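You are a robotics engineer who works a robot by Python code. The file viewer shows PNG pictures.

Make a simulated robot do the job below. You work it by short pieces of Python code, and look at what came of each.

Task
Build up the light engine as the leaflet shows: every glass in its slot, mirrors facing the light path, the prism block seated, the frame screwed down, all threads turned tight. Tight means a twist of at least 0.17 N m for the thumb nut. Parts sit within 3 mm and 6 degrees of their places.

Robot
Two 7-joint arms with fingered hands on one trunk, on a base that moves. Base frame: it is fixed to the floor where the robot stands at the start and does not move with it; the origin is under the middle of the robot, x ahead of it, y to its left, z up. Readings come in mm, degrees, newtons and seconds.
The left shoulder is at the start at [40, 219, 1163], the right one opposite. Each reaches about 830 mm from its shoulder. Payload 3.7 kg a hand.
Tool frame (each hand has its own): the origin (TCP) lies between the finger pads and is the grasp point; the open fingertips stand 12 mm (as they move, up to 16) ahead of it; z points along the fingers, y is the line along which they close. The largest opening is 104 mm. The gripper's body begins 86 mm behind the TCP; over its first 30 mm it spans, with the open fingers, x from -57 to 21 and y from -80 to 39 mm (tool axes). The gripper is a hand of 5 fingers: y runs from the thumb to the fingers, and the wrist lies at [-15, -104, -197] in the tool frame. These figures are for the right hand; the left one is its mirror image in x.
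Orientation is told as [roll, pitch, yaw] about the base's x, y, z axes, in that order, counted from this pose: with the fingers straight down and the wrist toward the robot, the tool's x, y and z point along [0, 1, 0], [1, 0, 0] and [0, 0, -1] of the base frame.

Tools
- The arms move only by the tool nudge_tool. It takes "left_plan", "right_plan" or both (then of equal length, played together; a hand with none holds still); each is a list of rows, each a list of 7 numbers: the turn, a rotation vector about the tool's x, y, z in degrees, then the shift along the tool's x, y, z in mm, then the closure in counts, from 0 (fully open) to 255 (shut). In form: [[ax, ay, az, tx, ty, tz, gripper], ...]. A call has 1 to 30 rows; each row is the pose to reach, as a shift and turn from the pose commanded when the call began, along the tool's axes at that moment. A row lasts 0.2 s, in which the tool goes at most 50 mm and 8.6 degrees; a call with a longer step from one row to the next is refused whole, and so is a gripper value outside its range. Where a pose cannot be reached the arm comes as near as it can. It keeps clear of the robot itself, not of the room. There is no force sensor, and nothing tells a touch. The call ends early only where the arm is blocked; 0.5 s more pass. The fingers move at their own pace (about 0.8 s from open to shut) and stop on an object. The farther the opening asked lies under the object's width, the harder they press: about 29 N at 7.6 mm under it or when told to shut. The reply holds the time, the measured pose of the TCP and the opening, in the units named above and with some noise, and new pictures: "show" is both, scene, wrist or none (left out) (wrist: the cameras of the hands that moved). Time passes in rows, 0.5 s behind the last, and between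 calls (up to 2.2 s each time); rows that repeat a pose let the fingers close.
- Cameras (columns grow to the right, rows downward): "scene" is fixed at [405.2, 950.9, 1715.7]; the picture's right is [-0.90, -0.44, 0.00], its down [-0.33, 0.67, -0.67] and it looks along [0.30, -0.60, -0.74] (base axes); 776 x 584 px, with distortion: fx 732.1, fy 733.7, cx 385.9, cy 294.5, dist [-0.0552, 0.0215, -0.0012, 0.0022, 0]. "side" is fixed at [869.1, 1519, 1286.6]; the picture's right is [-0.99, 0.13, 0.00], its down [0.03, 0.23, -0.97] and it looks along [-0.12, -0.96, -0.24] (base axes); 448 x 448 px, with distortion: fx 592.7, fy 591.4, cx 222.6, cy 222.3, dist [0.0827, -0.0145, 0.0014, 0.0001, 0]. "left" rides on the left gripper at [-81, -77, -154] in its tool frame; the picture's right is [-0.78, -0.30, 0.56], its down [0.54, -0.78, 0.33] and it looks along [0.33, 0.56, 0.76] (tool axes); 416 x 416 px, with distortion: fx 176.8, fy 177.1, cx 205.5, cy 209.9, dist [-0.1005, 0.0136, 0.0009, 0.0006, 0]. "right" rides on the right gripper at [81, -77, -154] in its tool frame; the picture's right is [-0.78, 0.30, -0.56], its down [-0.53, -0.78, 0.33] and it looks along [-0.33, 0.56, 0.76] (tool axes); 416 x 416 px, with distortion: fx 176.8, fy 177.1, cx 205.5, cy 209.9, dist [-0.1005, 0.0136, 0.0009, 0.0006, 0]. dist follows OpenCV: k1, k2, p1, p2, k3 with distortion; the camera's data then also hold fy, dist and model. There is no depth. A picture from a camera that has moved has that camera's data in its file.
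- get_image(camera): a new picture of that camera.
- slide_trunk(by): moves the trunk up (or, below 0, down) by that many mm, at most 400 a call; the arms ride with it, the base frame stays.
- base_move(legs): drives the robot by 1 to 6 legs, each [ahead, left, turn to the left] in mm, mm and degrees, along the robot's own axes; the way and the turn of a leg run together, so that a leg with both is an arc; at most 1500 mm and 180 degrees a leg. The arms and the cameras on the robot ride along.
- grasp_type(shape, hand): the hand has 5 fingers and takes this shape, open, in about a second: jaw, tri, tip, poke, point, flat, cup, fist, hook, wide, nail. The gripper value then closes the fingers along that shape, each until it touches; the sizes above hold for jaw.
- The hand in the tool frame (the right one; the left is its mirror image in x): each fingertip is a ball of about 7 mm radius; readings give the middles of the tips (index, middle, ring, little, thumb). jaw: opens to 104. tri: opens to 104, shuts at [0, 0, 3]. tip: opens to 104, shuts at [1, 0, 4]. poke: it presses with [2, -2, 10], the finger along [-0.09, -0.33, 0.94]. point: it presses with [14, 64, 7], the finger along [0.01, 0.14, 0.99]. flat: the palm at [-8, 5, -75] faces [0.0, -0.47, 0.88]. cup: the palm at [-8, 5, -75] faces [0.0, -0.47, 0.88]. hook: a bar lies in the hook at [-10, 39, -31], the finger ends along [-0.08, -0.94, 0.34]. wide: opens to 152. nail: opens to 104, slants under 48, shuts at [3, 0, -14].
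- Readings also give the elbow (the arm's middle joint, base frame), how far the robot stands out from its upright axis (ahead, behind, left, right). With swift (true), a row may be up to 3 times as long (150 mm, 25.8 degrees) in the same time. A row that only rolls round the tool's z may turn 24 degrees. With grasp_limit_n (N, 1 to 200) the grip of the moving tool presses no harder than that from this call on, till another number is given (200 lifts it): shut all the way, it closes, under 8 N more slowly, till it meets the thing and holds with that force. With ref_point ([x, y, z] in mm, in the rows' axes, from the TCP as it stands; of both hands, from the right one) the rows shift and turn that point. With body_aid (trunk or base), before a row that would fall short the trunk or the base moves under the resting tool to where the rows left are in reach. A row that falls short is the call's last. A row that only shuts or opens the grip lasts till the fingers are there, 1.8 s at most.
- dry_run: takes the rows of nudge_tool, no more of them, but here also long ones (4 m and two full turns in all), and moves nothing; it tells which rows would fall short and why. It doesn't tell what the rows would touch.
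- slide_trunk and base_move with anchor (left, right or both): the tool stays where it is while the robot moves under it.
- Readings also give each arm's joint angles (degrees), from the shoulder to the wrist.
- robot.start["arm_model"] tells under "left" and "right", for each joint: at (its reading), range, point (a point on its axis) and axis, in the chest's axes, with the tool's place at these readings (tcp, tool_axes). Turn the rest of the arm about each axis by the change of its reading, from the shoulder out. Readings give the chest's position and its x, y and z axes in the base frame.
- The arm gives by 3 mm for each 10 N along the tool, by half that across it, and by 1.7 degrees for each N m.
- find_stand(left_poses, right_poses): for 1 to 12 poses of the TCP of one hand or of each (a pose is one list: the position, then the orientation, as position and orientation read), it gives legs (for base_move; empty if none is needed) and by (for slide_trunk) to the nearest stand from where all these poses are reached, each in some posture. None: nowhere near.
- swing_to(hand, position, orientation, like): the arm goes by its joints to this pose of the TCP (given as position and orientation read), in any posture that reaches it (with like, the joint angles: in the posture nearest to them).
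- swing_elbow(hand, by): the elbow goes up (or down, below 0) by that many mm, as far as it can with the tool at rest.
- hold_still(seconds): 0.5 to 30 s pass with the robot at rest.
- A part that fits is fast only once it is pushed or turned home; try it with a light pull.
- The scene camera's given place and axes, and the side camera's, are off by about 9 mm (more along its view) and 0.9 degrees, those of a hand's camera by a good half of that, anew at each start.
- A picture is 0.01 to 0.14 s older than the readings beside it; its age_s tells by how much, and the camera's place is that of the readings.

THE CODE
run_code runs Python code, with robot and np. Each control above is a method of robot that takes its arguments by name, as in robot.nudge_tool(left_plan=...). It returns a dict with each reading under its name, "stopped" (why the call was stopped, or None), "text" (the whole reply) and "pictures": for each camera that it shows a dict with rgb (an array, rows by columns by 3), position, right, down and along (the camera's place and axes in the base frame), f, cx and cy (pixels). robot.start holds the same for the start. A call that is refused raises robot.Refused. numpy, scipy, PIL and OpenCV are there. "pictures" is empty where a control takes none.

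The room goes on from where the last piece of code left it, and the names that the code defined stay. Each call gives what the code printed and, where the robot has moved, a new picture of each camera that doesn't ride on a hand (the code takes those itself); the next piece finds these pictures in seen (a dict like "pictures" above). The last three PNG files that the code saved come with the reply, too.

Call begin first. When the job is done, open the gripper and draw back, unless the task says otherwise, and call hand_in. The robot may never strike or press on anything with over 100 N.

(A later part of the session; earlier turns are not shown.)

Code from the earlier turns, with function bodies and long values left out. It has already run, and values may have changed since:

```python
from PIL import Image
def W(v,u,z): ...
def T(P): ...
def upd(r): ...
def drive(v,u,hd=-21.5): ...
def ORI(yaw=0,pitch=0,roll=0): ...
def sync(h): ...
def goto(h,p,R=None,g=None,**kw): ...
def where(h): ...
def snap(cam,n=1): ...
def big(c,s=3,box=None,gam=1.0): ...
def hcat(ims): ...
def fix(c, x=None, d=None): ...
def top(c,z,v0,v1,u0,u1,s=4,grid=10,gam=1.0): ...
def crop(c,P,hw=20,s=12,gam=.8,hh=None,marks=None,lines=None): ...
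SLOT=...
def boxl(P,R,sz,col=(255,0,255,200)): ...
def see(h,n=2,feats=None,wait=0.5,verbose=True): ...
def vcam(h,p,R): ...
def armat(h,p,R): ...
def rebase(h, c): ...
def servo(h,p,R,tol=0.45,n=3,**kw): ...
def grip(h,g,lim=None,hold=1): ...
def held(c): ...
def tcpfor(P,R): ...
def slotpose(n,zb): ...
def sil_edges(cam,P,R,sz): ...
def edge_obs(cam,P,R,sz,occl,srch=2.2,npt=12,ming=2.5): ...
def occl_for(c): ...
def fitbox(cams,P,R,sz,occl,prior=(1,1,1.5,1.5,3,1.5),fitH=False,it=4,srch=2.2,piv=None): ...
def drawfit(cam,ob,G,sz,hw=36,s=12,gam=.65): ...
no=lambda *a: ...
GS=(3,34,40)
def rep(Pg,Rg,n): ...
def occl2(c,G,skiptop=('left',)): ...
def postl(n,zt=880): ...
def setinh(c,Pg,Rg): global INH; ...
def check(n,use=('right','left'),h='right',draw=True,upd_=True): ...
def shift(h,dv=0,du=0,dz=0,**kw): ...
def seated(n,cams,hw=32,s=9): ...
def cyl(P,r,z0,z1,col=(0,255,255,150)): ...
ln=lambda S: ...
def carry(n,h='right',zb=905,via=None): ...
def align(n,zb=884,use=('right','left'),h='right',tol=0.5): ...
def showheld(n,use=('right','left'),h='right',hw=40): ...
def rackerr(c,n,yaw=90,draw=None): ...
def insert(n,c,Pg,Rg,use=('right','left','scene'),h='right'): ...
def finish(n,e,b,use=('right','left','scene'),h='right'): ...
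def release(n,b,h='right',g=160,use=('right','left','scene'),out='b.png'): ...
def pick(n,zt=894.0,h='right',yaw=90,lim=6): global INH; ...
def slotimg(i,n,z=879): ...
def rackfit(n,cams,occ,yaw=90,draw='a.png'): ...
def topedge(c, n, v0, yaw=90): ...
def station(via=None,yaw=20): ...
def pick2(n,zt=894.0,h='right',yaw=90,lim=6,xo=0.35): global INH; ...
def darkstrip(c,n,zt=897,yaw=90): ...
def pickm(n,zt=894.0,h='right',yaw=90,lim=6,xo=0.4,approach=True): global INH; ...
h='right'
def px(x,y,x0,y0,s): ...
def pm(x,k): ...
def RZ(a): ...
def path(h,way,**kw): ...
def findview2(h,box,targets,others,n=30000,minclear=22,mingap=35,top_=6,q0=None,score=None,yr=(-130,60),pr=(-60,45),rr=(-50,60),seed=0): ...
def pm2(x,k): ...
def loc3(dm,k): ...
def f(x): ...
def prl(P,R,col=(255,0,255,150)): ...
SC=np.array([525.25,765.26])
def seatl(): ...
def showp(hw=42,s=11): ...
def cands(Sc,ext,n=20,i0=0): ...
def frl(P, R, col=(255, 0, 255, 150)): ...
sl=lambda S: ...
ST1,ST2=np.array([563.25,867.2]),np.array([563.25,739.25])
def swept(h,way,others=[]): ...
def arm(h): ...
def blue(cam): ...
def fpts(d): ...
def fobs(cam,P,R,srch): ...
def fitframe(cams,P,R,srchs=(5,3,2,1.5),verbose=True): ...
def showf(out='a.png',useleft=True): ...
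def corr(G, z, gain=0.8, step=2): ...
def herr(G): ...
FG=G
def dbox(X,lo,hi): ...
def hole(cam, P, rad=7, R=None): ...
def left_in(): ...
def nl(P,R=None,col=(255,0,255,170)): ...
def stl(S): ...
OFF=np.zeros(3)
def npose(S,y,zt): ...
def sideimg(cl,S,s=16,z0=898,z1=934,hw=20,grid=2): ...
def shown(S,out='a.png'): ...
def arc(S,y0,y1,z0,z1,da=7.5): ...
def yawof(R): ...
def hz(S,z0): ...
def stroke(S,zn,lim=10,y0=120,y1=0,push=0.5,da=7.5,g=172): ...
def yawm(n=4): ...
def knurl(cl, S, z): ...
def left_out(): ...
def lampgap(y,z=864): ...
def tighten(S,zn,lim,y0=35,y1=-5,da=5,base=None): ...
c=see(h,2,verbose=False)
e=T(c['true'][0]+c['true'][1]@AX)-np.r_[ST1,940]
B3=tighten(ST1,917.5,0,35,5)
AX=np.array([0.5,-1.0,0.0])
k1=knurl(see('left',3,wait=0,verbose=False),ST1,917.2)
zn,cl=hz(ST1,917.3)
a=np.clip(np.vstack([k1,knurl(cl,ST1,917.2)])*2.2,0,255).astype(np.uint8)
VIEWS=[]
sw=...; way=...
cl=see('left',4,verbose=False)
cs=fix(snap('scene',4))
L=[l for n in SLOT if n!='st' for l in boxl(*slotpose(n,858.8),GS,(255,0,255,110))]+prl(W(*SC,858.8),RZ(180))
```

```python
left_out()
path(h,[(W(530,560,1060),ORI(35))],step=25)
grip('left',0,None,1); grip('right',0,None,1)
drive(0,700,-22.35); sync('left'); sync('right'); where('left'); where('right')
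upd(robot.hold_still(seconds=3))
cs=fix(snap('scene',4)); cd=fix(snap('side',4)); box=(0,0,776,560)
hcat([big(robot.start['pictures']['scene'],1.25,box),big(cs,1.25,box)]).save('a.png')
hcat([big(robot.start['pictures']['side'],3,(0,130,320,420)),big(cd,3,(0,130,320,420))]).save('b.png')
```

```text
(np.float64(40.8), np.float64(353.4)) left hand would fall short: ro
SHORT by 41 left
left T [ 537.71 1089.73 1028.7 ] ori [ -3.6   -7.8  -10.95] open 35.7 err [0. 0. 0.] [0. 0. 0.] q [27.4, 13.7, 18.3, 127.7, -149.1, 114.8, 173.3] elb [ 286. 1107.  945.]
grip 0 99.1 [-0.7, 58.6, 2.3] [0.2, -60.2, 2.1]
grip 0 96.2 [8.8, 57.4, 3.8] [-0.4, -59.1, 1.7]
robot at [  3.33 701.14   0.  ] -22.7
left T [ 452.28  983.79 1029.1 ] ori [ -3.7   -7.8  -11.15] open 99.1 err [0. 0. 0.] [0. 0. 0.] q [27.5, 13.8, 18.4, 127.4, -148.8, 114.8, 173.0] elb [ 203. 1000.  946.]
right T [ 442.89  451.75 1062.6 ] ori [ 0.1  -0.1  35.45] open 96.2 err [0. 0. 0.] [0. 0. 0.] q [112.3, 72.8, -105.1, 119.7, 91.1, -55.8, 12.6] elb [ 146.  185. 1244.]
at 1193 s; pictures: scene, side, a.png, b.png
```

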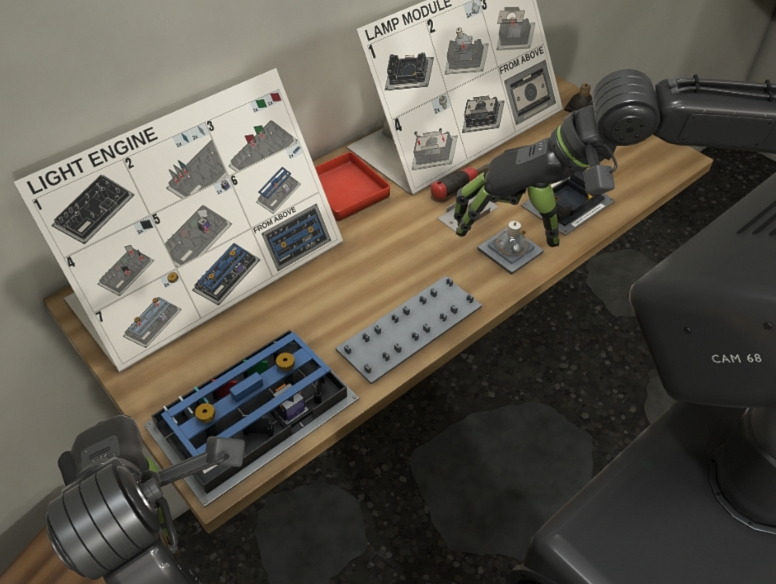

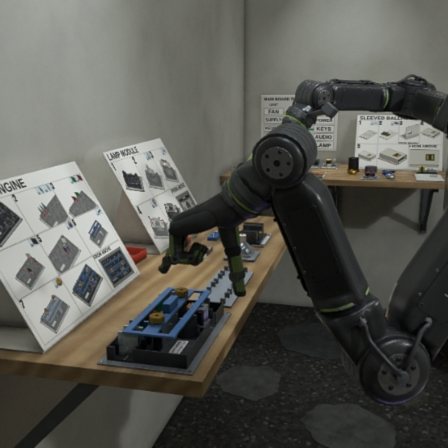

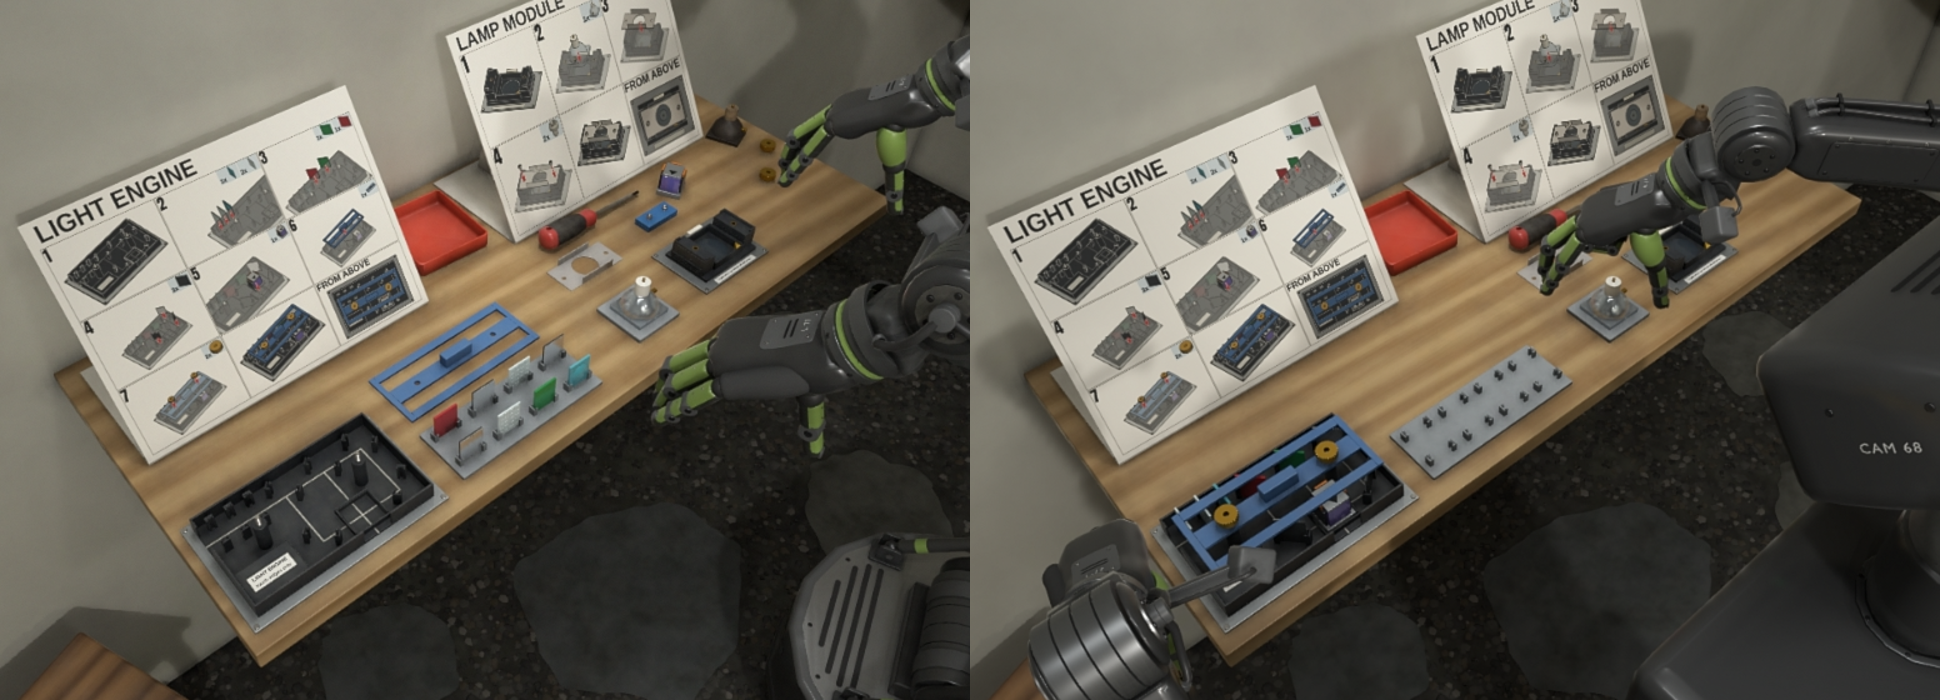

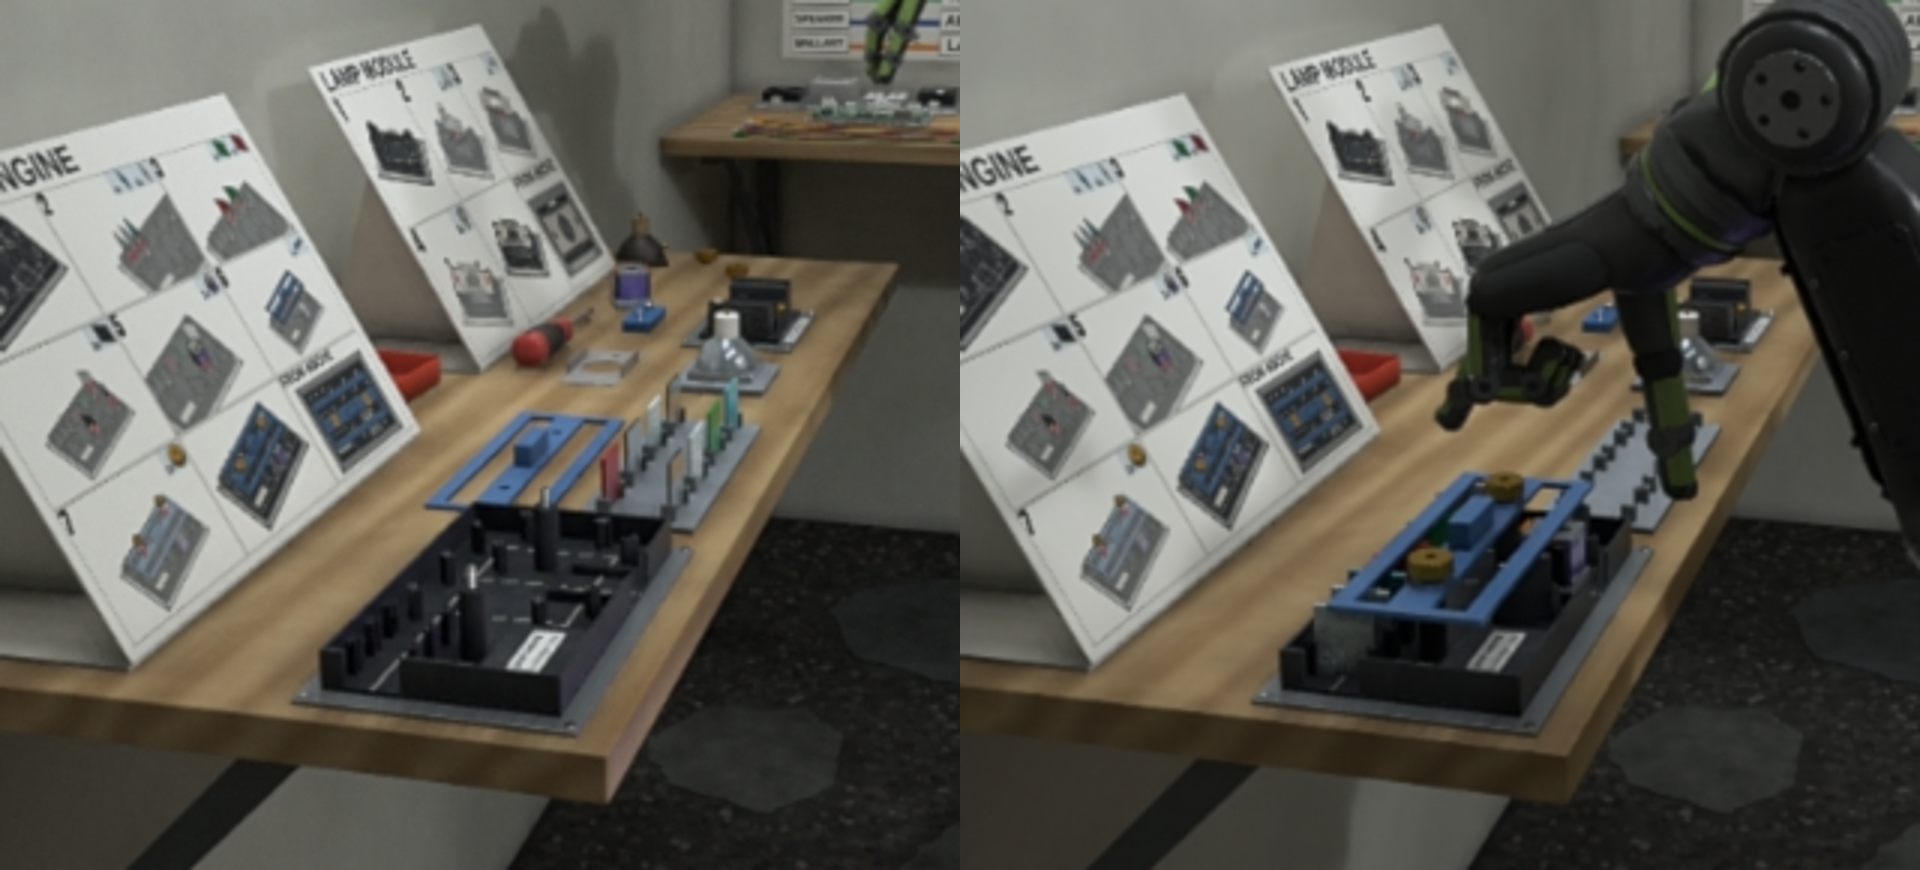

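Request:
hand_in()

```text
Handed in.
```

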